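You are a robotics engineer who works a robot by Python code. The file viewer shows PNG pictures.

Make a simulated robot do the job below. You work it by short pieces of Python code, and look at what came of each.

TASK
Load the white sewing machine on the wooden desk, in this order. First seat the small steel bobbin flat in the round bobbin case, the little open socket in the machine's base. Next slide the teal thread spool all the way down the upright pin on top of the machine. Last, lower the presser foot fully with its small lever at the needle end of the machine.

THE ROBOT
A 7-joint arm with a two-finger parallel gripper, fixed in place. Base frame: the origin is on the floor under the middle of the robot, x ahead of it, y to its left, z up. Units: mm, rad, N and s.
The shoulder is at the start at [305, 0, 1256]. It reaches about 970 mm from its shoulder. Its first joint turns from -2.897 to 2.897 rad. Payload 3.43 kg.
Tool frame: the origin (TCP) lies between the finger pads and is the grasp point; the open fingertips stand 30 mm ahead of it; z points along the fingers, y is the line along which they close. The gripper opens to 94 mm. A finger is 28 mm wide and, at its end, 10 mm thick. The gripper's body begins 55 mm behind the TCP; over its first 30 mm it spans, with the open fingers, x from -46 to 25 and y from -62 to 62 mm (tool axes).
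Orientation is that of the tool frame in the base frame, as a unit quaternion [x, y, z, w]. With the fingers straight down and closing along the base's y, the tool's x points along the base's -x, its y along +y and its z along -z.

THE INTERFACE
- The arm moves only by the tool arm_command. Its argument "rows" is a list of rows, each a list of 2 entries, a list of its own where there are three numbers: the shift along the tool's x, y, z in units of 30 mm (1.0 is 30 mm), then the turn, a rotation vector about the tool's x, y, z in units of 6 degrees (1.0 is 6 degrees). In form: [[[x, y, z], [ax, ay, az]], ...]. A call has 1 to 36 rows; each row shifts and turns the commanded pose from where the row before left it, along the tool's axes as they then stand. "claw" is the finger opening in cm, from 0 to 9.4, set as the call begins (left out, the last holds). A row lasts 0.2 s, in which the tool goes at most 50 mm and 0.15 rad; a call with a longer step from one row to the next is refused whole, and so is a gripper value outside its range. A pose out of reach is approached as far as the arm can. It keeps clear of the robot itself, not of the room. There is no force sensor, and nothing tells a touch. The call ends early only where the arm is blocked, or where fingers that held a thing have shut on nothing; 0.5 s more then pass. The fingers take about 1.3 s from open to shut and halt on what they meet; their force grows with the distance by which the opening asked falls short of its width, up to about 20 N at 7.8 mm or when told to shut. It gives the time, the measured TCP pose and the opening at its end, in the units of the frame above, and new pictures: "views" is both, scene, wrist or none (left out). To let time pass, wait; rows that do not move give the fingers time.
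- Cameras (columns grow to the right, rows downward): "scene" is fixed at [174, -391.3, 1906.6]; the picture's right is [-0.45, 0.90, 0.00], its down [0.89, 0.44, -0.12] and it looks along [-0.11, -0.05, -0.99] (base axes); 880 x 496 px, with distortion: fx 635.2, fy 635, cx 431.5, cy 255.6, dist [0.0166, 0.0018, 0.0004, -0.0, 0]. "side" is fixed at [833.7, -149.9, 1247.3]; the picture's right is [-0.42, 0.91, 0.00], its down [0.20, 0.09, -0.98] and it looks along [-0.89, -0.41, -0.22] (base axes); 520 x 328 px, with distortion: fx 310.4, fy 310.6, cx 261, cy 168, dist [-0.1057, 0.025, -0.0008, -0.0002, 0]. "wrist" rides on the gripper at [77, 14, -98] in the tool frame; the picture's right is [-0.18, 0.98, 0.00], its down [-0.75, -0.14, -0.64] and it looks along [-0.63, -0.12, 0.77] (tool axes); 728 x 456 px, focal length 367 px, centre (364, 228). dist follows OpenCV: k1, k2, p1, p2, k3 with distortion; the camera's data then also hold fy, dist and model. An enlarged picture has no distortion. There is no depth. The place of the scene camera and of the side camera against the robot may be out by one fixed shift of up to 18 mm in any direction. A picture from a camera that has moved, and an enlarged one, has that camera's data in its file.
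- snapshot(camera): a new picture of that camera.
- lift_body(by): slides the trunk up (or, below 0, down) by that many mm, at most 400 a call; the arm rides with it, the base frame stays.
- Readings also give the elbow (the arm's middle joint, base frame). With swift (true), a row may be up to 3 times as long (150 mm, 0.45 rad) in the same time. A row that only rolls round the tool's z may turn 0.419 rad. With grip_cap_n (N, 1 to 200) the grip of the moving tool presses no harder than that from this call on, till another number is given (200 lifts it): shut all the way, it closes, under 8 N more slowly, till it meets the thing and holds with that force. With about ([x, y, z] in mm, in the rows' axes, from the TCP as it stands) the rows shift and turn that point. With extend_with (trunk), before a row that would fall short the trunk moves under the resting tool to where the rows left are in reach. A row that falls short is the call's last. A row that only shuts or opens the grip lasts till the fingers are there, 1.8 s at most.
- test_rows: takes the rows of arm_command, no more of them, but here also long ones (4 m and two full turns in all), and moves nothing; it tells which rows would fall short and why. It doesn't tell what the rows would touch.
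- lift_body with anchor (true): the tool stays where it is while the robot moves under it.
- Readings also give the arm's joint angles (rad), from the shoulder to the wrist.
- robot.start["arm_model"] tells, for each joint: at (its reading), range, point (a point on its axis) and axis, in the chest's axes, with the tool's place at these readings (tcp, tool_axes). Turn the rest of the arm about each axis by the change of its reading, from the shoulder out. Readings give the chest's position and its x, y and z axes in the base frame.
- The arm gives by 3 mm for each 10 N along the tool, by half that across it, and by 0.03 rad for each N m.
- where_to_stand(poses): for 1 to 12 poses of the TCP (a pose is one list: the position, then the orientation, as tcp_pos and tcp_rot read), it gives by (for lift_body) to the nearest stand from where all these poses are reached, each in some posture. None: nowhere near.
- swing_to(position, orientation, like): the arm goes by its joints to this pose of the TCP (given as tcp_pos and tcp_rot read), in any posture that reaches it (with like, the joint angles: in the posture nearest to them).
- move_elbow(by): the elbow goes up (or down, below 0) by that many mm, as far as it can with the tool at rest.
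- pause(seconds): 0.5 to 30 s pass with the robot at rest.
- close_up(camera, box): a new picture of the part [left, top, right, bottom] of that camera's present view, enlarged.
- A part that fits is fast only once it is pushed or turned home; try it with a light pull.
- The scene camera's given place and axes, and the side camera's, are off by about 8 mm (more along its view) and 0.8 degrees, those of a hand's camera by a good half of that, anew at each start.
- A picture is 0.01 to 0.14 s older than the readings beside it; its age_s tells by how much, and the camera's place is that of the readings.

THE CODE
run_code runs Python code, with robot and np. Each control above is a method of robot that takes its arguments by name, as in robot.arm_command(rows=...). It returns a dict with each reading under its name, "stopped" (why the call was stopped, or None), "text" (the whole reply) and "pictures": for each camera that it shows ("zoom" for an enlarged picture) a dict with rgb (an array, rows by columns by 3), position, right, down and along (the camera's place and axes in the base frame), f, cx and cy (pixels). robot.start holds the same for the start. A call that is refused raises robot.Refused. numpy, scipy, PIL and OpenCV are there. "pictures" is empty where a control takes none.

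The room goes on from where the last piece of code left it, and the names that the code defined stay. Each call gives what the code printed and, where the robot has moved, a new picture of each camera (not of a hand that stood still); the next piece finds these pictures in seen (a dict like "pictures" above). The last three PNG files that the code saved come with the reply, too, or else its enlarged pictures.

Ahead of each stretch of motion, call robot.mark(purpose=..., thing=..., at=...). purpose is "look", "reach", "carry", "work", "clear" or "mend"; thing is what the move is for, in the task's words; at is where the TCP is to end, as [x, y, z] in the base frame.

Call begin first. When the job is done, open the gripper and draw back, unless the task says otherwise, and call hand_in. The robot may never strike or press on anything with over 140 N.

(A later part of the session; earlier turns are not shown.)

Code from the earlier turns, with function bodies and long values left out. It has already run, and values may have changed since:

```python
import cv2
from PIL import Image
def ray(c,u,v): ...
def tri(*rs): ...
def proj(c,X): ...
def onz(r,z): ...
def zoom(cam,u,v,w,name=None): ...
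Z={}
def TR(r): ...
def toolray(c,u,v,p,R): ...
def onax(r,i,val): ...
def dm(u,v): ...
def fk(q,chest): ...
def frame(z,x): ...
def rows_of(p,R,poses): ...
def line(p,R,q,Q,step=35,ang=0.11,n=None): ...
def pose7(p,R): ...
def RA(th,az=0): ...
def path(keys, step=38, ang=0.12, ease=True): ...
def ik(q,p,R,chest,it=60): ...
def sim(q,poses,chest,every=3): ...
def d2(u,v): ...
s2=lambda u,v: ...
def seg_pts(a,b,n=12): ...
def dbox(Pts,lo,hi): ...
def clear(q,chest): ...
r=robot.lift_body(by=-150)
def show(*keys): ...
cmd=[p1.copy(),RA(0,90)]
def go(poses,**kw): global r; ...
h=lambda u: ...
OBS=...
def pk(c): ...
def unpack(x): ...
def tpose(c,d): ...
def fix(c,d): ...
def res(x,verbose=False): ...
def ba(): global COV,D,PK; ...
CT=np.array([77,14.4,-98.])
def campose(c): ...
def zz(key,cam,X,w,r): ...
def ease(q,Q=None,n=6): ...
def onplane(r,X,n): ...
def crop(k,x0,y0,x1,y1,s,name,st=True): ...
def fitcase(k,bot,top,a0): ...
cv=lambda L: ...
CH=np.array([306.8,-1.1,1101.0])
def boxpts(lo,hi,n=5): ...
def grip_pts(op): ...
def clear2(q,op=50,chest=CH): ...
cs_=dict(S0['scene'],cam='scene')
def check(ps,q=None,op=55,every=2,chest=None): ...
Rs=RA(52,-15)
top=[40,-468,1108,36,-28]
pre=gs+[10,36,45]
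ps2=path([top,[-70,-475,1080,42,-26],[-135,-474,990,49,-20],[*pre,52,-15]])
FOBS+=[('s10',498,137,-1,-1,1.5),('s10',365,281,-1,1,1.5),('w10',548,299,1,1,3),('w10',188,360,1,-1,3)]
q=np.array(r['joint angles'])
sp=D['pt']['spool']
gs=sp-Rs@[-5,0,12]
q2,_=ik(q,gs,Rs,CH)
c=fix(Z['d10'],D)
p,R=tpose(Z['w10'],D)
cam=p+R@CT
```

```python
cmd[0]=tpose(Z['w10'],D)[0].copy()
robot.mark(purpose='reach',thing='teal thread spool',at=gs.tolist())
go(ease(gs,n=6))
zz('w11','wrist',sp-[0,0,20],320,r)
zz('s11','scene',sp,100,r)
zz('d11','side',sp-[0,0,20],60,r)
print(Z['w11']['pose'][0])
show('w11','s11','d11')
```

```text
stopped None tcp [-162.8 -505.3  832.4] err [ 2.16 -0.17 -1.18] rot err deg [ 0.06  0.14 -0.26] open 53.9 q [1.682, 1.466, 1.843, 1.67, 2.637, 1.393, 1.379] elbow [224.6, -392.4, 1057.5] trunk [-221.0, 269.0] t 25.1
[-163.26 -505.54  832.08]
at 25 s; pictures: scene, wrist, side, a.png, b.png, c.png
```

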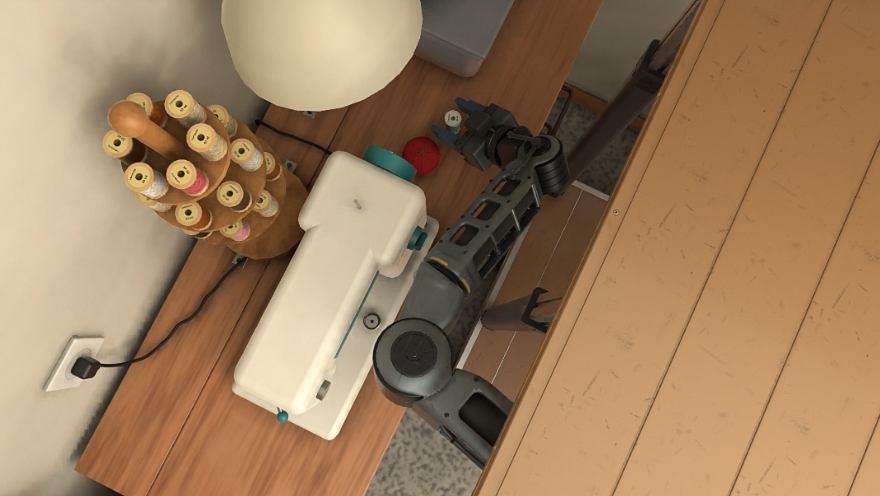

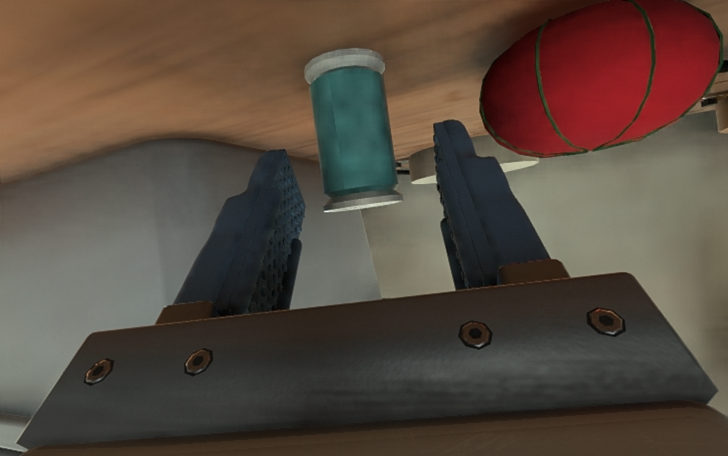

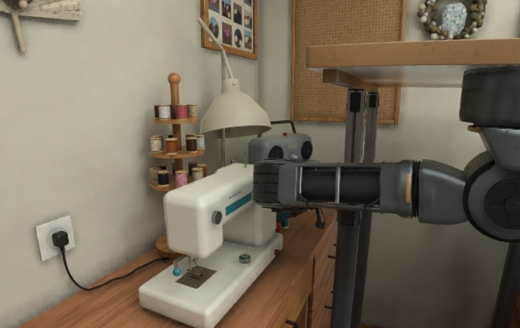

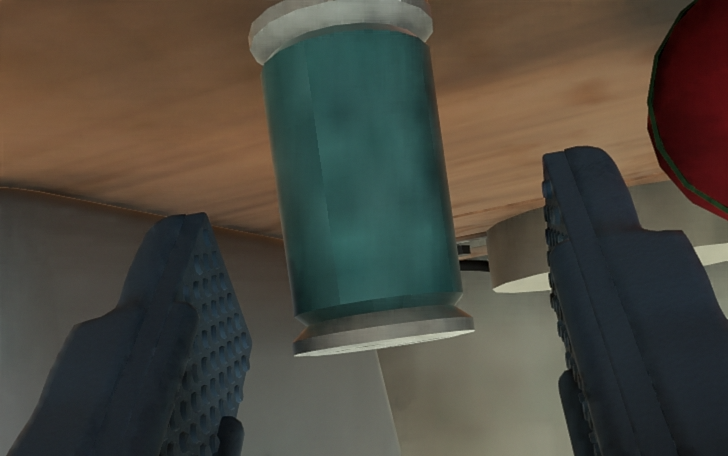

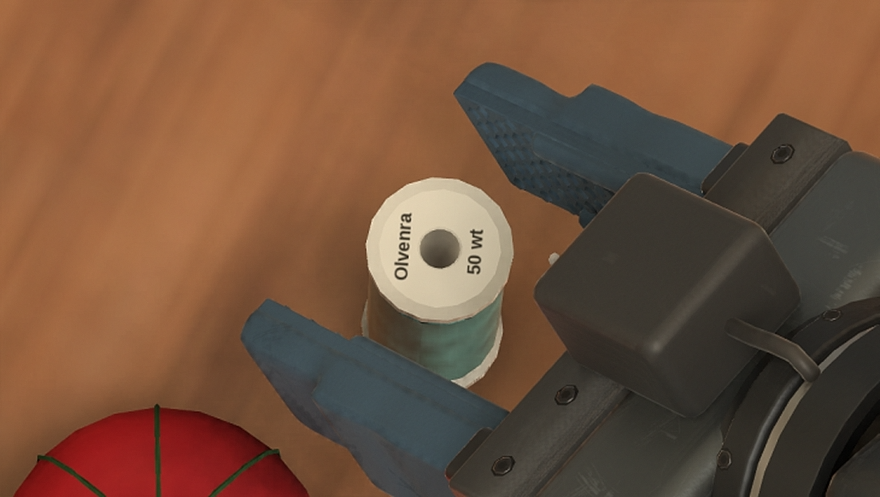

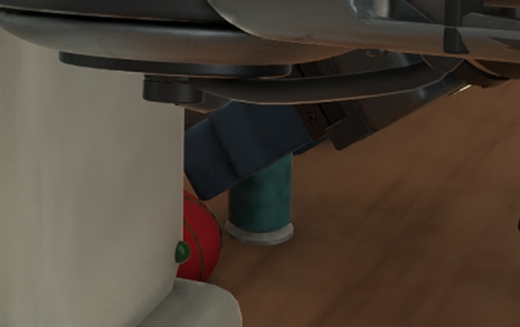

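```python
p,R=tpose(Z['w11'],D);c=fix(Z['w11'],D)
t=onax(toolray(c,384,343.5,p,R),2,11.3);print('spool top in tool',t)
dy=float(np.clip(t[1],-2,2))
g=cmd[0]+cmd[1][:,1]*dy
go([(g,cmd[1])]*5,claw=0,grip_cap_n=12)
zz('w12','wrist',[355,130],300,r)
zz('s12','scene',sp,100,r)
show('w12','s12')
```

```text
spool top in tool [-4.64 -0.94 11.3 ]
stopped None tcp [-163.6 -503.5  834.1] err [2.27 1.38 0.52] rot err deg [ 0.02  0.37 -0.37] open 27.6 q [1.684, 1.466, 1.84, 1.669, 2.634, 1.393, 1.379] elbow [221.7, -392.9, 1053.6] trunk [-221.0, 269.0] t 27.5
at 28 s; pictures: scene, wrist, side, a.png, b.png
```

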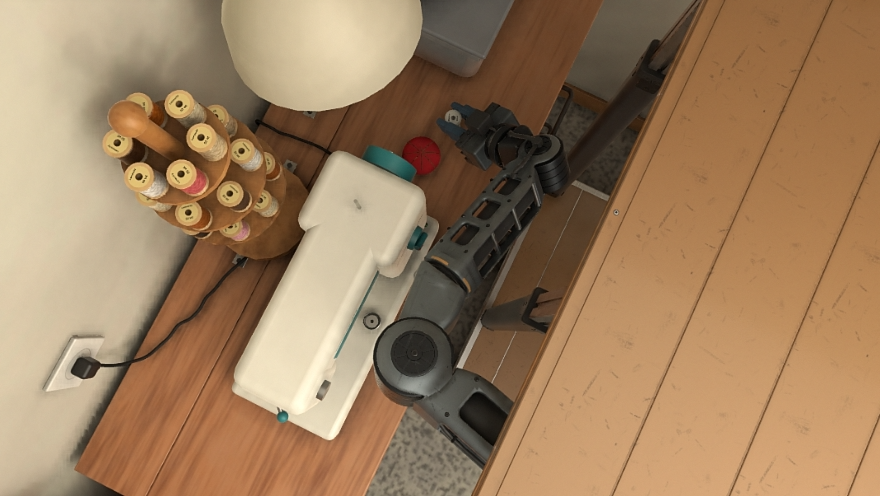

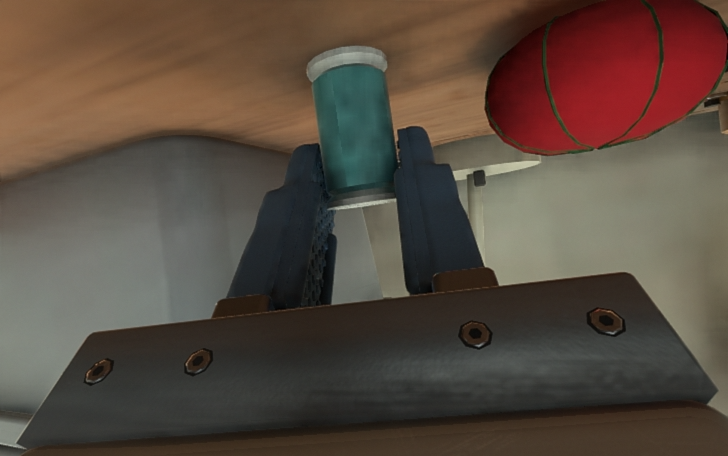

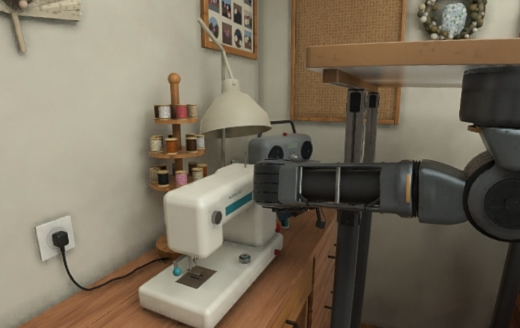

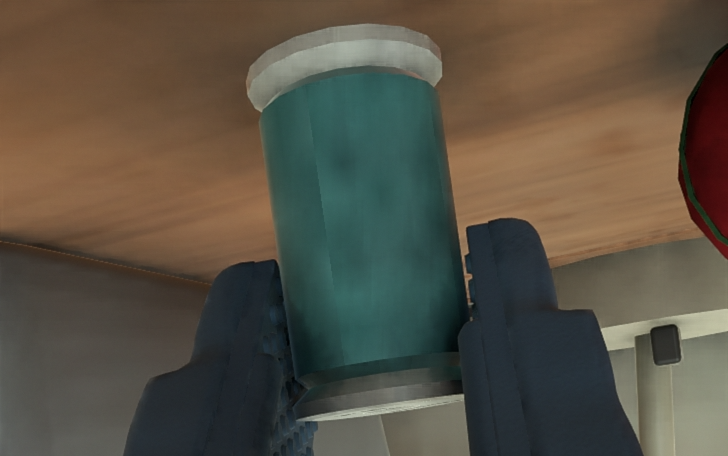

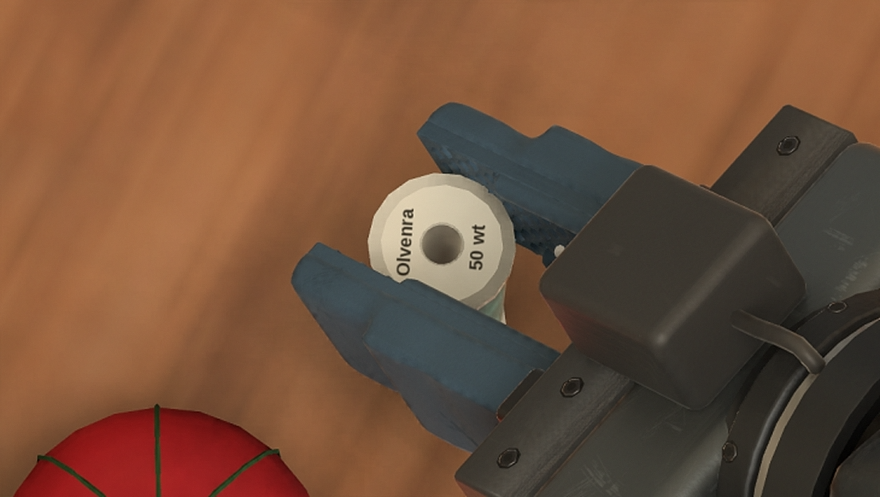

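```python
pin=D['pt']['pintop']
st_=onz(ray(fix(Z['s12'],D),441.5,244.5),sp[2]);print('spool top now',st_, Z['w12']['pose'][0])
gs=cmd[0].copy()
hov=gs+[pin[0]-st_[0],pin[1]-st_[1],pin[2]+8-778.4];print(hov)
K=[[*gs,52,-15],[*(gs+[1,3,35]),52,-15],[-150,-490,980,52,-15],[-95,-492,1105,52,-15],[-10,-515,1162,52,-15],[*(hov+[-20,4,10]),52,-15],[*hov,52,-15]]
ps=path(K,step=32);q=check(ps,op=28)
print(robot.test_rows(rows=rows_of(*cmd,ps+[(hov-[0,0,55],Rs)]))['text'])
```

```text
spool top now [-169.01 -517.19  830.13] [-164.3  -504.25  833.97]
[  71.94 -538.9  1152.58]
0 [-166. -504.  849.] [1.69 1.49 1.81 1.68 2.6  1.41 1.39] 0.0 [ 222. -394. 1062.] [(17, 'fore', 'dial'), (18, 'fore', 'pillar')]
2 [-162. -497.  908.] [1.66 1.57 1.74 1.75 2.51 1.47 1.43] 0.0 [ 229. -398. 1097.] [(27, 'fore', 'pillar'), (35, 'fore', 'arm')]
4 [-152. -490.  967.] [1.63 1.65 1.67 1.8  2.42 1.52 1.46] 0.0 [ 241. -399. 1132.] [(54, 'fore', 'post'), (55, 'hand', 'box')]
6 [-137. -490. 1026.] [1.59 1.73 1.58 1.84 2.33 1.56 1.51] 0.0 [ 258. -397. 1165.] [(49, 'fore', 'post'), (75, 'hand', 'wheel')]
8 [-112. -491. 1080.] [1.52 1.8  1.49 1.88 2.24 1.58 1.57] 0.0 [ 284. -393. 1196.] [(41, 'fore', 'post'), (56, 'hand', 'lamp')]
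10 [ -75. -496. 1127.] [1.43 1.85 1.4  1.92 2.16 1.59 1.63] 0.0 [ 322. -387. 1221.] [(33, 'fore', 'post'), (33, 'hand', 'lamp')]
12 [ -26. -510. 1159.] [1.3  1.88 1.32 1.95 2.09 1.56 1.71] 0.0 [ 370. -378. 1233.] [(20, 'hand', 'lamp'), (30, 'wrist', 'post')]
14 [  31. -529. 1163.] [1.15 1.85 1.28 2.   2.08 1.52 1.79] 0.0 [ 426. -366. 1226.] [(17, 'hand', 'lamp'), (41, 'hand', 'pin')]
16 [  72. -539. 1153.] [1.05 1.82 1.26 2.05 2.08 1.48 1.83] 0.0 [ 466. -355. 1213.] [(30, 'hand', 'pin'), (50, 'hand', 'lamp')]
every row is in reach
at 28 s; pictures: scene, wrist, side
```

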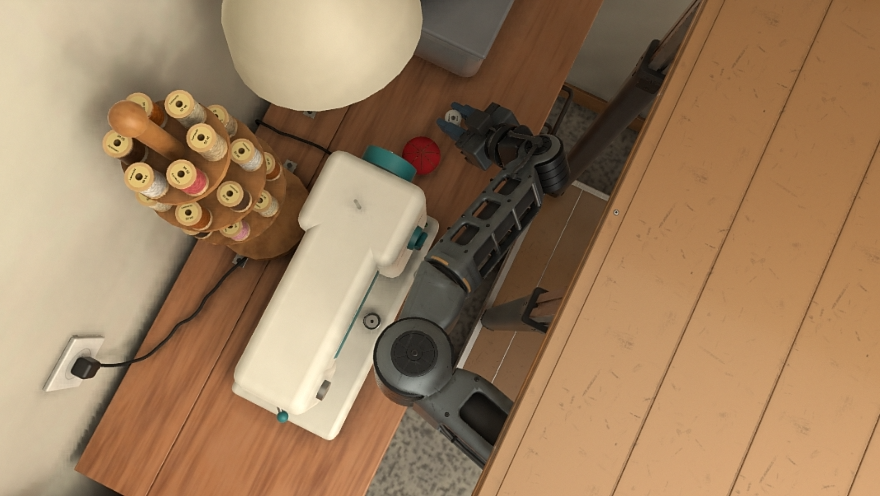

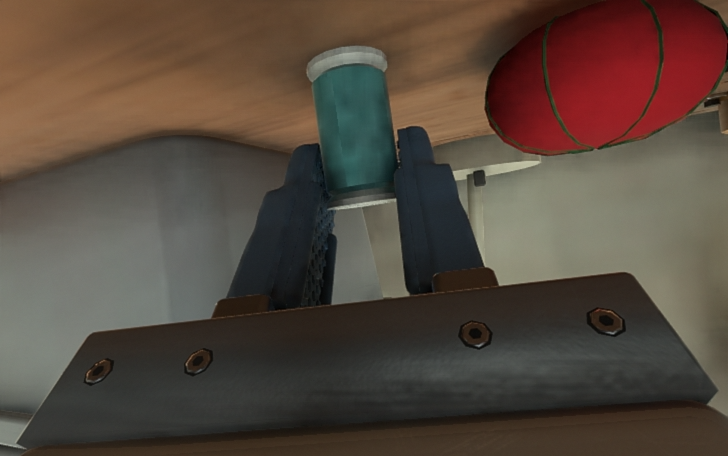

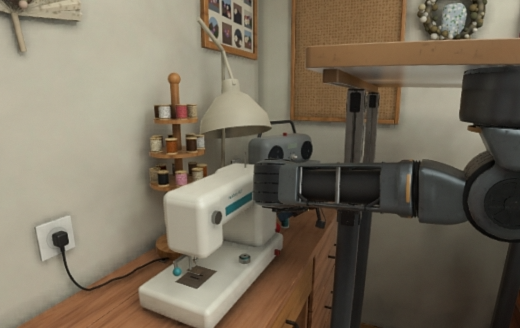

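```python
robot.mark(purpose='carry',thing='teal thread spool',at=(hov-[0,0,53]).tolist())
go(ps)
zz('w13','wrist',[355,130],300,r)
zz('w13b','wrist',[345,50],160,r)
zz('s13','scene',pin+[0,0,50],100,r)
zz('d13','side',pin+[0,0,20],70,r)
print(Z['w13']['pose'][0])
Image.fromarray(np.hstack([Z['w13']['rgb'],Z['w13b']['rgb']])).save('a.png')
Image.fromarray(Z['s13']['rgb']).save('b.png');Image.fromarray(Z['d13']['rgb']).save('c.png')
```

```text
stopped None tcp [  72.1 -539.5 1152.1] err [ 0.16 -0.6  -0.48] rot err deg [ 0.09  0.36 -0.19] open 27.6 q [1.051, 1.803, 1.262, 2.054, 2.093, 1.478, 1.838] elbow [465.5, -356.0, 1213.0] trunk [-221.0, 269.0] t 32.0
[  71.6  -540.76 1152.04]
at 32 s; pictures: scene, wrist, side, a.png, b.png, c.png
```

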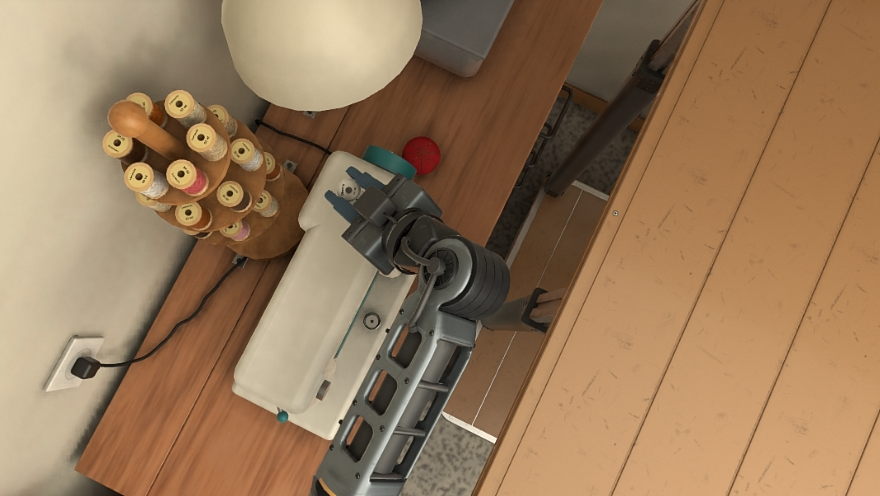

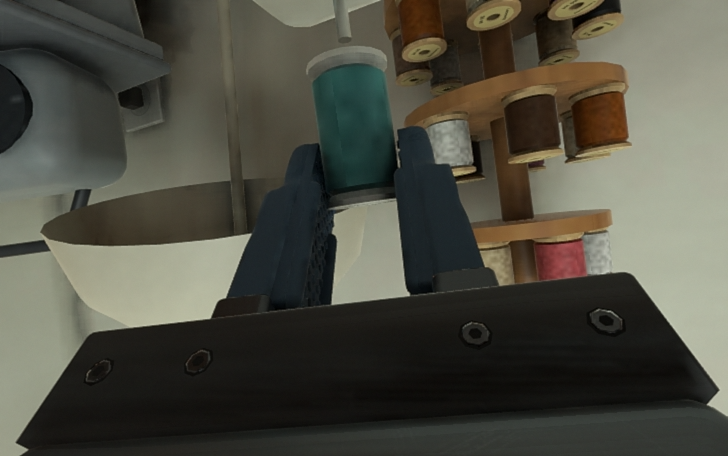

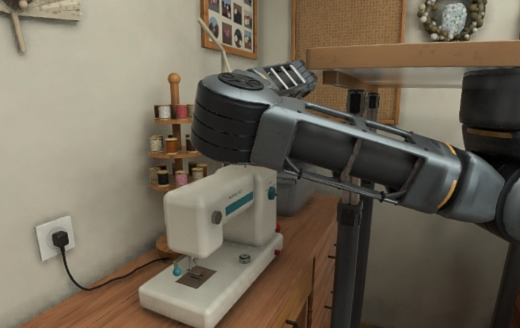

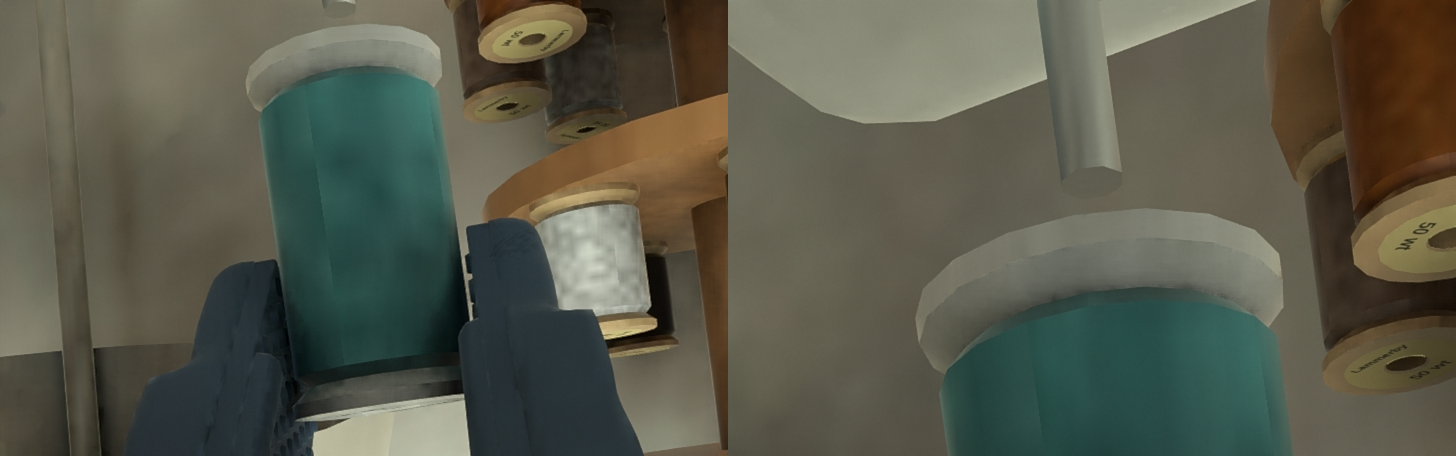

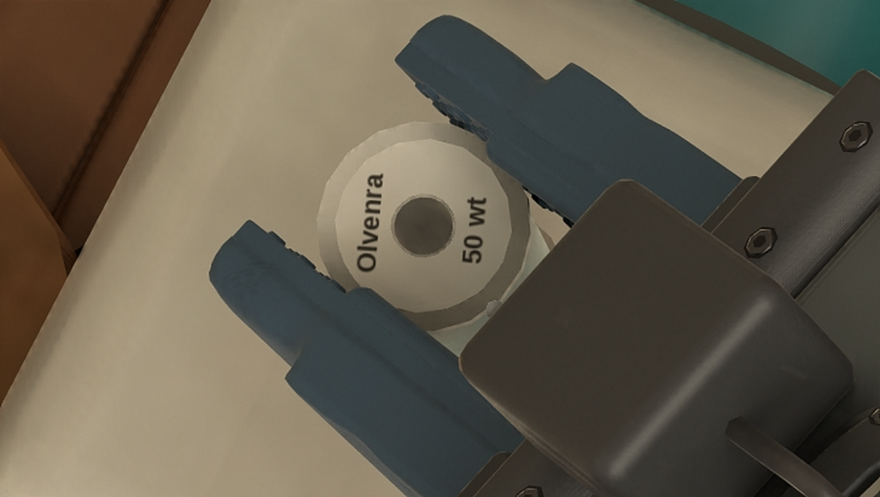

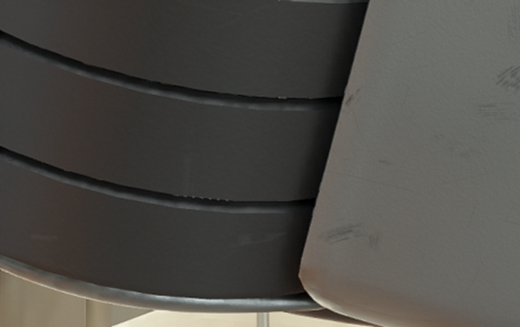

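```python
OBS['pintop']+=[('w13b',363,182)]
FOBS+=[('s13',394,60,-1,-1,1.5),('s13',250,219,-1,1,1.5),('s12',416,132,-1,-1,1.5),('s12',318,241,-1,1,1.5)]
TOBS={'stop':[('s12',441.5,244.5),('s13',423.5,226),('w13',390,407,4)]}
ba()
p,R=tpose(Z['w13'],D);pin=D['pt']['pintop']
top_=p+R@D['tp']['stop'];top_=onz(ray(fix(Z['s13'],D),423.5,226),top_[2]);pin_s=onz(ray(fix(Z['sp'],D),418,213),pin[2])
print('spool top',top_,'pin',pin,pin_s,top_-pin_s)
p12,R12=tpose(Z['w12'],D);print('axis',R@R12.T@[0,0,-52])
c=fix(Z['w13b'],D);n=np.array([np.sin(np.radians(15)),np.cos(np.radians(15)),0]);lat=R[:,1]
L=onplane(ray(c,916-728,320),top_,n);Rr=onplane(ray(c,1283-728,280),top_,n);pw=onplane(ray(c,363,182),pin,n)
print(L,Rr,np.linalg.norm(L-Rr),'lateral flange-pin',((L+Rr)/2-pw)@lat,pw)
print('bottom near edge',onplane(ray(c,1095-728,212),top_+n*14.3,n))
```

```text
knob dm [1.33 0.58]
cost 29.734628290231328 dof 122
scene [-0.2   1.63  3.09 -0.54  0.    0.43]
side [ 0.45  1.34  9.84  0.14 -0.18  0.02]
wrist [ 0.74  1.49  4.46  0.12 -0.28 -0.31]
shift [ -3.81  -0.67 -10.12]
fg [-0.14  0.91 -0.16]
[-164.3 -504.2  834. ] [-0.59 -0.32  0.23 -0.    0.   -0.01]
[-156.3 -469.1  877.4] [ 0.68  0.05 -0.36  0.01 -0.01  0.  ]
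[  40.  -469.9 1108.5] [ 0.03  0.1   0.21 -0.01 -0.01  0.01]
[  71.6 -540.8 1152. ] [-0.15  0.21 -0.06  0.01  0.03  0.  ]
[ 203.7 -473.7  892.9] [ 0.25  0.34 -0.62  0.02  0.02  0.02]
[ 252.8 -357.9 1280.9] [ 0.09 -0.07  0.09 -0.    0.   -0.01]
[ 252.8 -356.4 1131.7] [-0.18 -0.4   0.15 -0.05  0.01 -0.01]
[ 350.7 -440.2  914.8] [-0.72  0.08  0.35  0.01  0.05 -0.01]
[ 352.9 -479.8  875.7] [ 0.6   0.01  0.07  0.   -0.01 -0.01]
bob [ 354.7  -491.05  850.74] [0.42 0.6  0.55]
case [ 204.4  -484.6   850.31] [0.49 0.58 0.71]
plA [ 354.72 -521.08  839.8 ] [0.5  0.67 0.6 ]
plB [ 274.54 -520.9   839.77] [0.41 0.62 0.59]
plC [ 354.8  -580.83  839.86] [0.49 0.88 0.62]
lab [ 268.67 -495.84  999.96] [0.46 0.63 0.97]
knob [ 314.53 -485.35  994.48] [0.49 0.58 0.91]
spool [-167.55 -516.87  830.04] [0.57 0.67 0.74]
pintop [  68.91 -551.15 1089.34] [0.43 0.49 0.53]
pinbot [  68.91 -551.14 1044.1 ] [0.43 0.48 0.61]
ball [ 392.97 -537.98  897.29] [0.54 0.68 0.79]
stop [-4.57 -0.03 12.61] [0.32 0.25 0.58]
spool top [  68.14 -552.82 1147.81] pin [  68.91 -551.15 1089.34] [  68.88 -551.11 1089.34] [-0.74 -1.72 58.47]
axis [ -0.03   0.03 -52.  ]
[  53.28 -548.84 1096.52] [  81.74 -556.47 1098.82] 29.553071205186214 lateral flange-pin -1.031652629940884 [  68.93 -551.16 1089.35]
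bottom near edge [  73.53 -539.46 1097.56]
at 32 s; pictures: none, as the robot has not moved
```

```python
go(ease(cmd[0]+[1.0,1.65,-5.5],n=3))
def sp_meas(tag):
    zz('w'+tag,'wrist',[345,50],160,r);zz('s'+tag,'scene',np.array([68.8,-551.21,1139.4]),100,r)
sp_meas('14')
def hole(k,guess):
    g=cv2.cvtColor(Z[k]['rgb'],cv2.COLOR_RGB2GRAY);t=cv2.cvtColor(Z['s13']['rgb'],cv2.COLOR_RGB2GRAY)[226-55:226+56,423-70:423+71]
    m=cv2.matchTemplate(g,t,cv2.TM_CCOEFF_NORMED);_,sc,_,(u,v)=cv2.minMaxLoc(m);return u+70.5,v+55,sc
u,v,sc=hole('s14',None);t14=onz(ray(fix(Z['s14'],D),u,v),top_[2]-5.5);print(u,v,sc,t14-pin_s)
show('w14','s14')
```

```text
stopped None tcp [  76.  -537.2 1146.7] err [ 3.06  0.05 -0.38] rot err deg [ 0.1   0.43 -0.41] open 27.6 q [1.045, 1.798, 1.269, 2.07, 2.101, 1.477, 1.827] elbow [468.4, -356.5, 1208.5] trunk [-221.0, 269.0] t 32.9
440.5 254 0.981423020362854 [ 0.96  0.94 52.97]
at 33 s; pictures: scene, wrist, side, a.png, b.png
```

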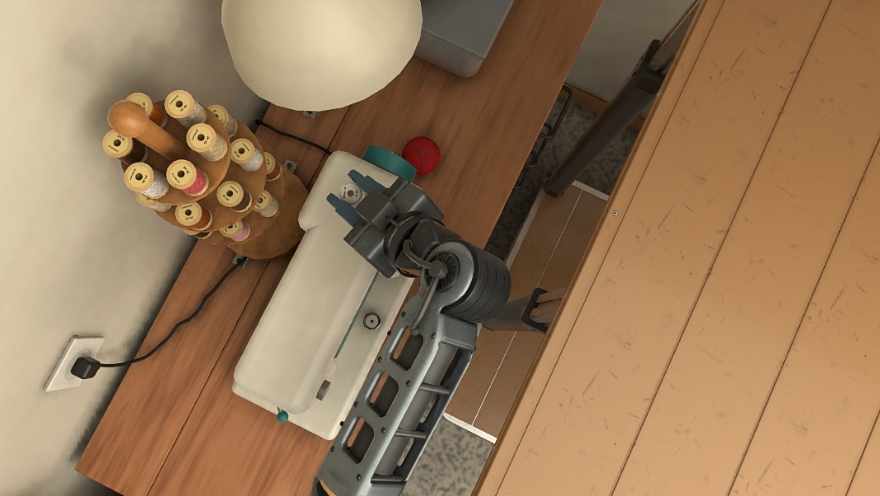

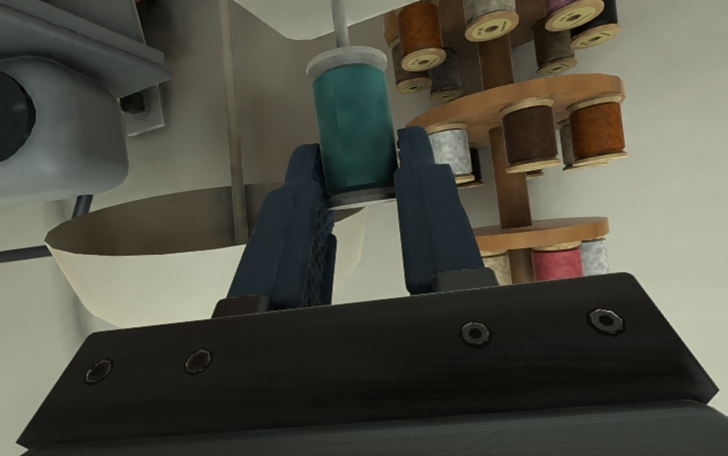

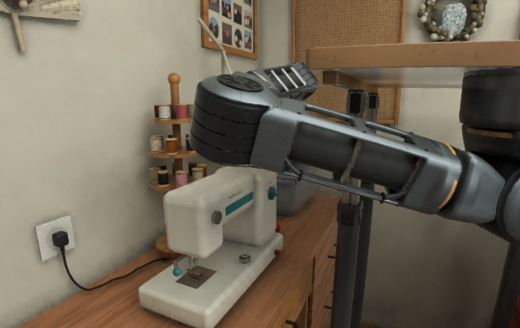

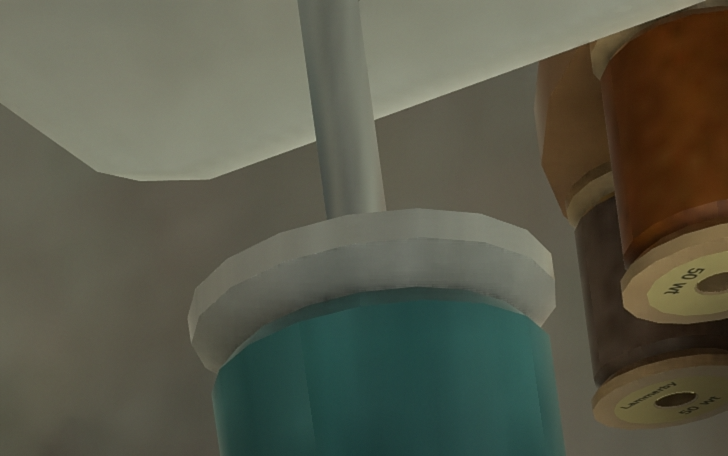

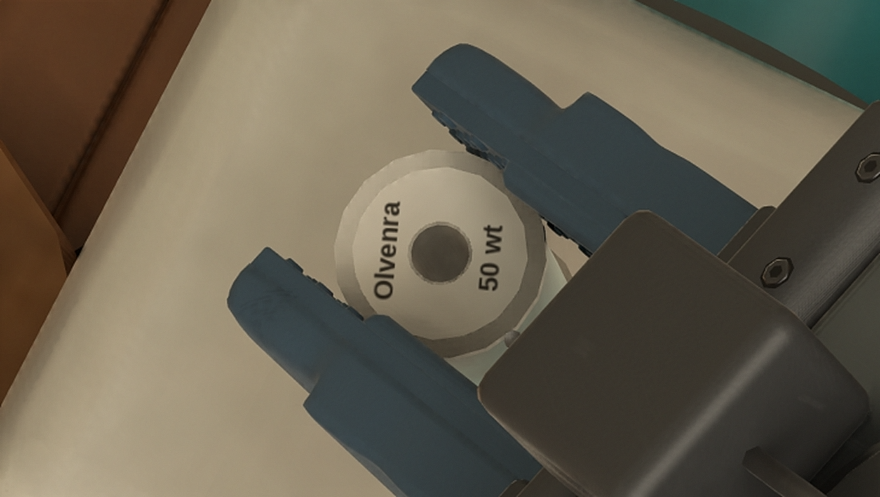

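```python
a=cmd[0]+[-0.6,-0.7,0]
go([(a+[0,0,-z],Rs) for z in (0.6,2,5,9)])
sp_meas('15')
u,v,sc=hole('s15',None);t15=onz(ray(fix(Z['s15'],D),u,v),top_[2]-14.5);print(u,v,sc,t15-pin_s)
show('w15','s15')
```

```text
stopped None tcp [  75.3 -539.  1137.2] err [ 2.96 -1.05 -0.88] rot err deg [ 0.09  0.36 -0.19] open 27.6 q [1.042, 1.787, 1.285, 2.077, 2.119, 1.47, 1.819] elbow [469.4, -357.2, 1204.2] trunk [-221.0, 269.0] t 34.0
437.5 266 0.9543400406837463 [ 1.43 -0.57 43.97]
at 34 s; pictures: scene, wrist, side, a.png, b.png
```

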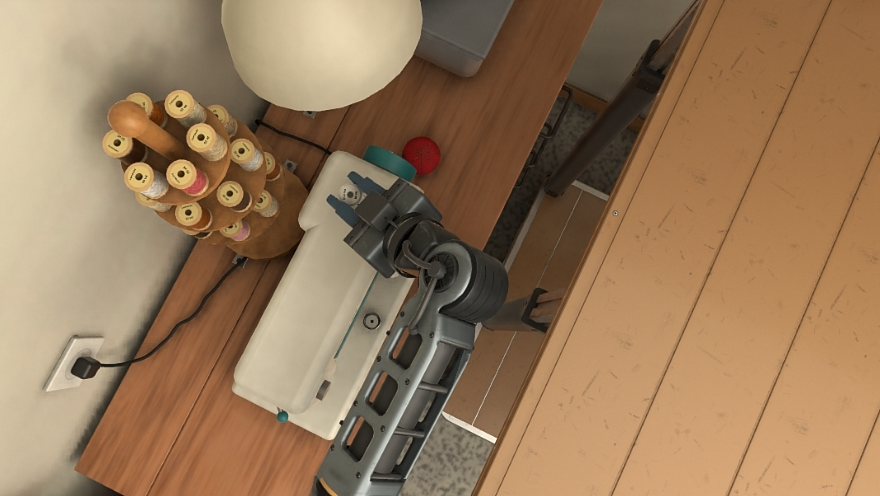

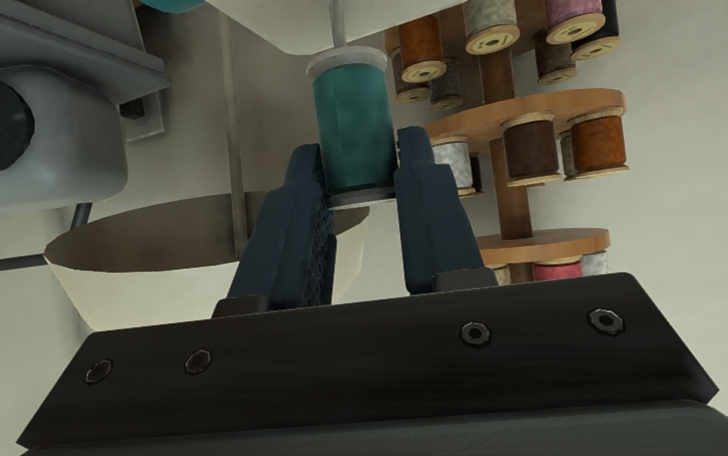

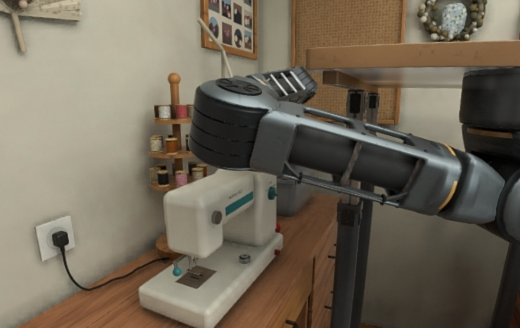

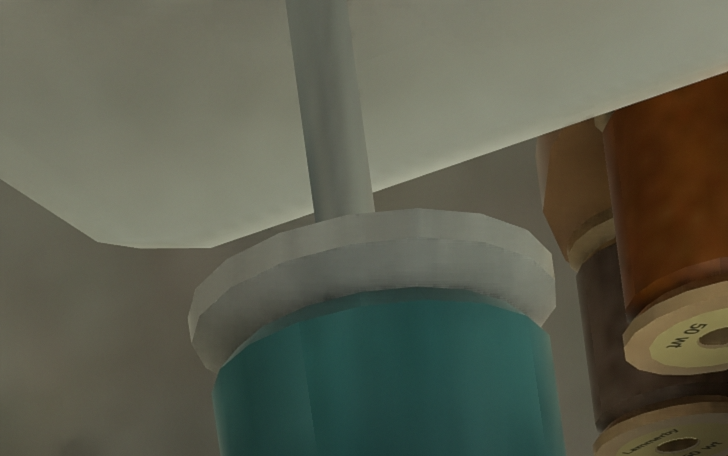

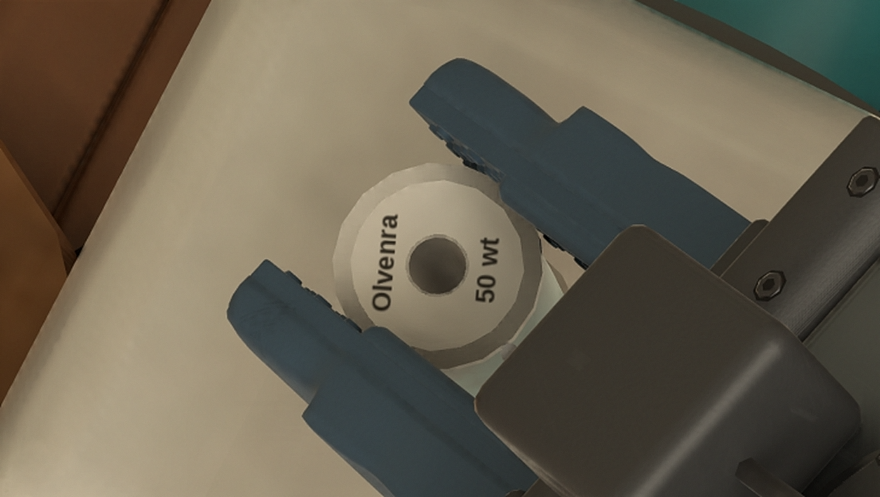

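```python
a=cmd[0]+[-1.1,0.4,0]
robot.mark(purpose='carry',thing='teal thread spool',at=(a-[0,0,39.5]).tolist())
go([(a+[0,0,-z],Rs) for z in (2,7,14,21,28,33,36.5,38.5,39.5)])
zz('w16','wrist',[355,125],320,r);zz('w16b','wrist',[345,50],160,r)
zz('s16','scene',pin,100,r)
zz('d16','side',pin+[0,0,-25],60,r)
Image.fromarray(np.hstack([Z['w16']['rgb'],Z['w16b']['rgb']])).save('a.png')
Image.fromarray(Z['s16']['rgb']).save('b.png');Image.fromarray(Z['d16']['rgb']).save('c.png')
```

```text
stopped None tcp [  74.5 -538.1 1097.9] err [ 3.26 -0.55 -0.68] rot err deg [-0.08  0.49 -0.33] open 27.6 q [1.042, 1.738, 1.347, 2.119, 2.197, 1.459, 1.778] elbow [472.6, -361.2, 1180.1] trunk [-221.0, 269.0] t 36.1
at 36 s; pictures: scene, wrist, side, a.png, b.png, c.png
```

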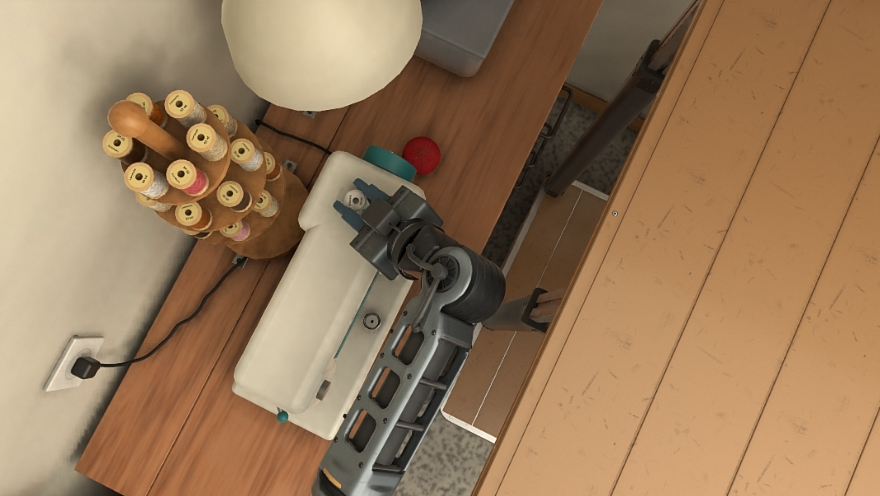

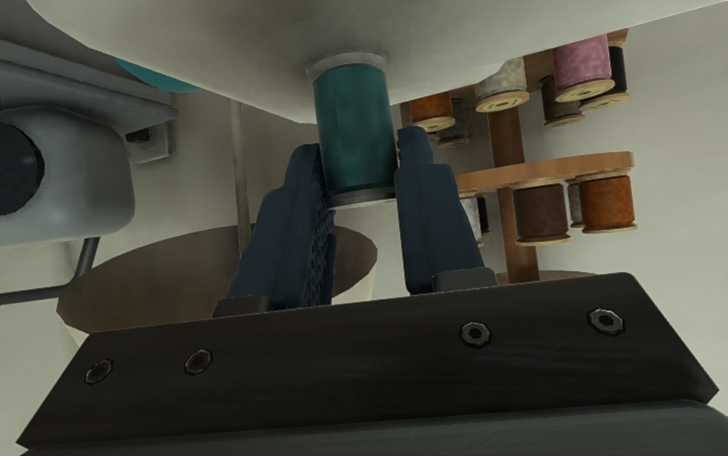

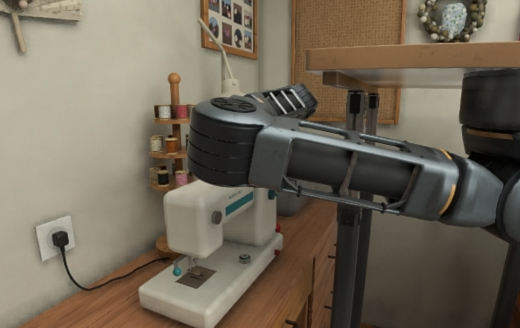

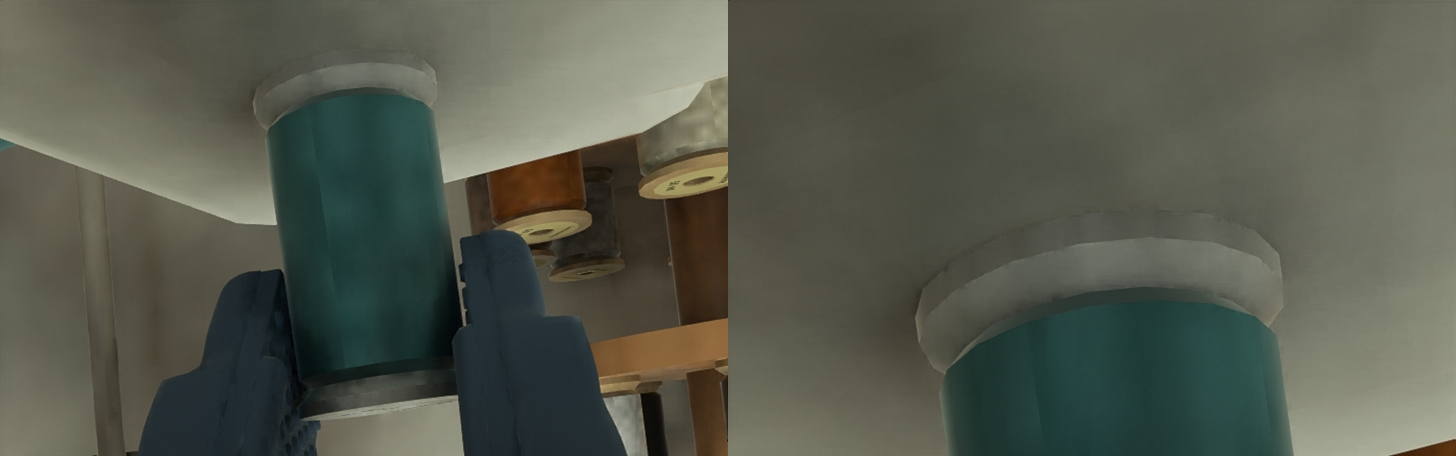

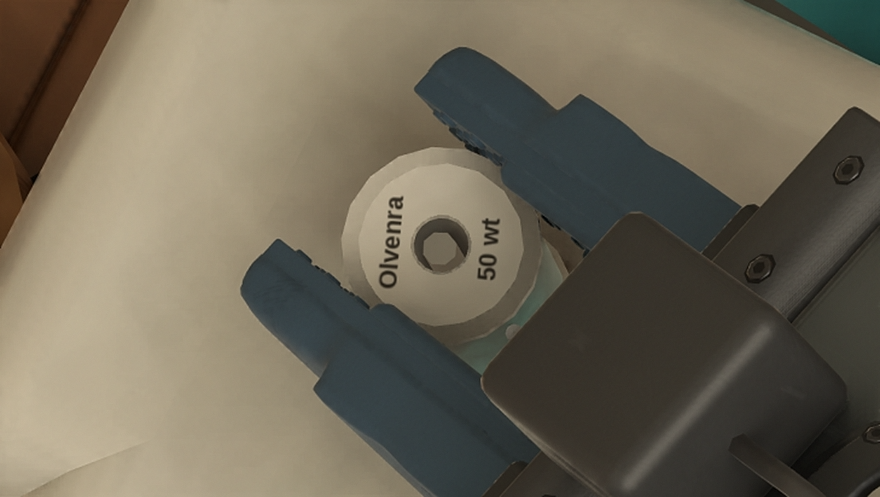

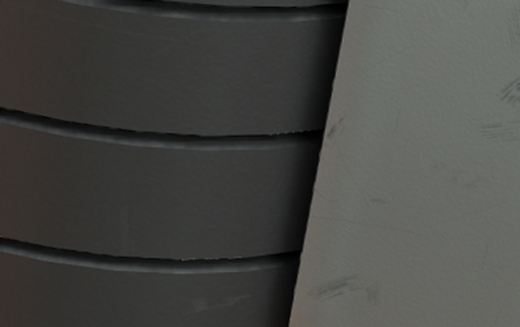

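```python
robot.mark(purpose='clear',thing='teal thread spool',at=cmd[0].tolist())
go([(cmd[0],cmd[1])],claw=4.6)
zz('w17','wrist',[355,125],320,r);show('w17')
fr=lambda k,u,v: ray(fix(Z[k],D),u,v)
print('foot front +x corner',tri(fr('w2p',1338-728,168),fr('w5l',409,125),fr('dl',1418-1040,214)))
print('foot front -x corner',tri(fr('w2p',1160-728,198),fr('w5l',281,145),fr('dl',1459-1040,180)))
print('dog',tri(fr('w2p',1322-728,56),fr('w5l',384,50),fr('dl',1421-1040,252)))
print('bend',tri(fr('w2l',485,355),fr('dl',1222-1040,112)))
print('collar',tri(fr('w2l',160,360),fr('w5l',298,402)))
print('lever root',onax(fr('w2l',190,395),1,-563))
print('head end',onz(fr('sl',400,183),1035),onz(fr('sl',400,183),1025), onax(fr('w0',305,350),2,915),onax(fr('w0',305,350),2,1030), onax(fr('w2l',378,456),1,-510))
print('head bottom',onax(fr('w2l',200,437),1,-510),onax(fr('w2l',200,437),1,-590))
```

```text
stopped None tcp [  74.  -538.6 1097.5] err [ 2.76 -1.05 -1.08] rot err deg [ 0.25 -0.03  0.18] open 45.8 q [1.049, 1.742, 1.351, 2.114, 2.19, 1.47, 1.777] elbow [468.0, -365.3, 1181.1] trunk [-221.0, 269.0] t 37.1
foot front +x corner (array([ 324.18, -536.98,  853.4 ]), [np.float64(0.1928377962461501), np.float64(0.10415246012084951), np.float64(0.1015039710649772)])
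foot front -x corner (array([ 305.27, -536.91,  853.39]), [np.float64(0.0987940797507126), np.float64(0.1558521861730774), np.float64(0.06068469714183207)])
dog (array([ 323.28, -537.64,  840.91]), [np.float64(0.5911484449170792), np.float64(0.3335967708631251), np.float64(0.45388916514067273)])
bend (array([ 364.26, -566.49,  897.54]), [np.float64(0.08360943889756549), np.float64(0.08360943889738842)])
collar (array([ 315.46, -568.69,  891.33]), [np.float64(0.36172889493729093), np.float64(0.36172889493742255)])
lever root [ 320.49 -563.    897.72]
head end [ 354.27 -528.09 1035.  ] [ 356.4  -529.68 1025.  ] [ 374.15 -520.9   915.  ] [ 325.86 -476.71 1030.  ] [ 350.75 -510.    914.95]
head bottom [ 330.62 -510.    910.02] [ 316.46 -590.    901.13]
at 37 s; pictures: scene, wrist, side, a.png
```

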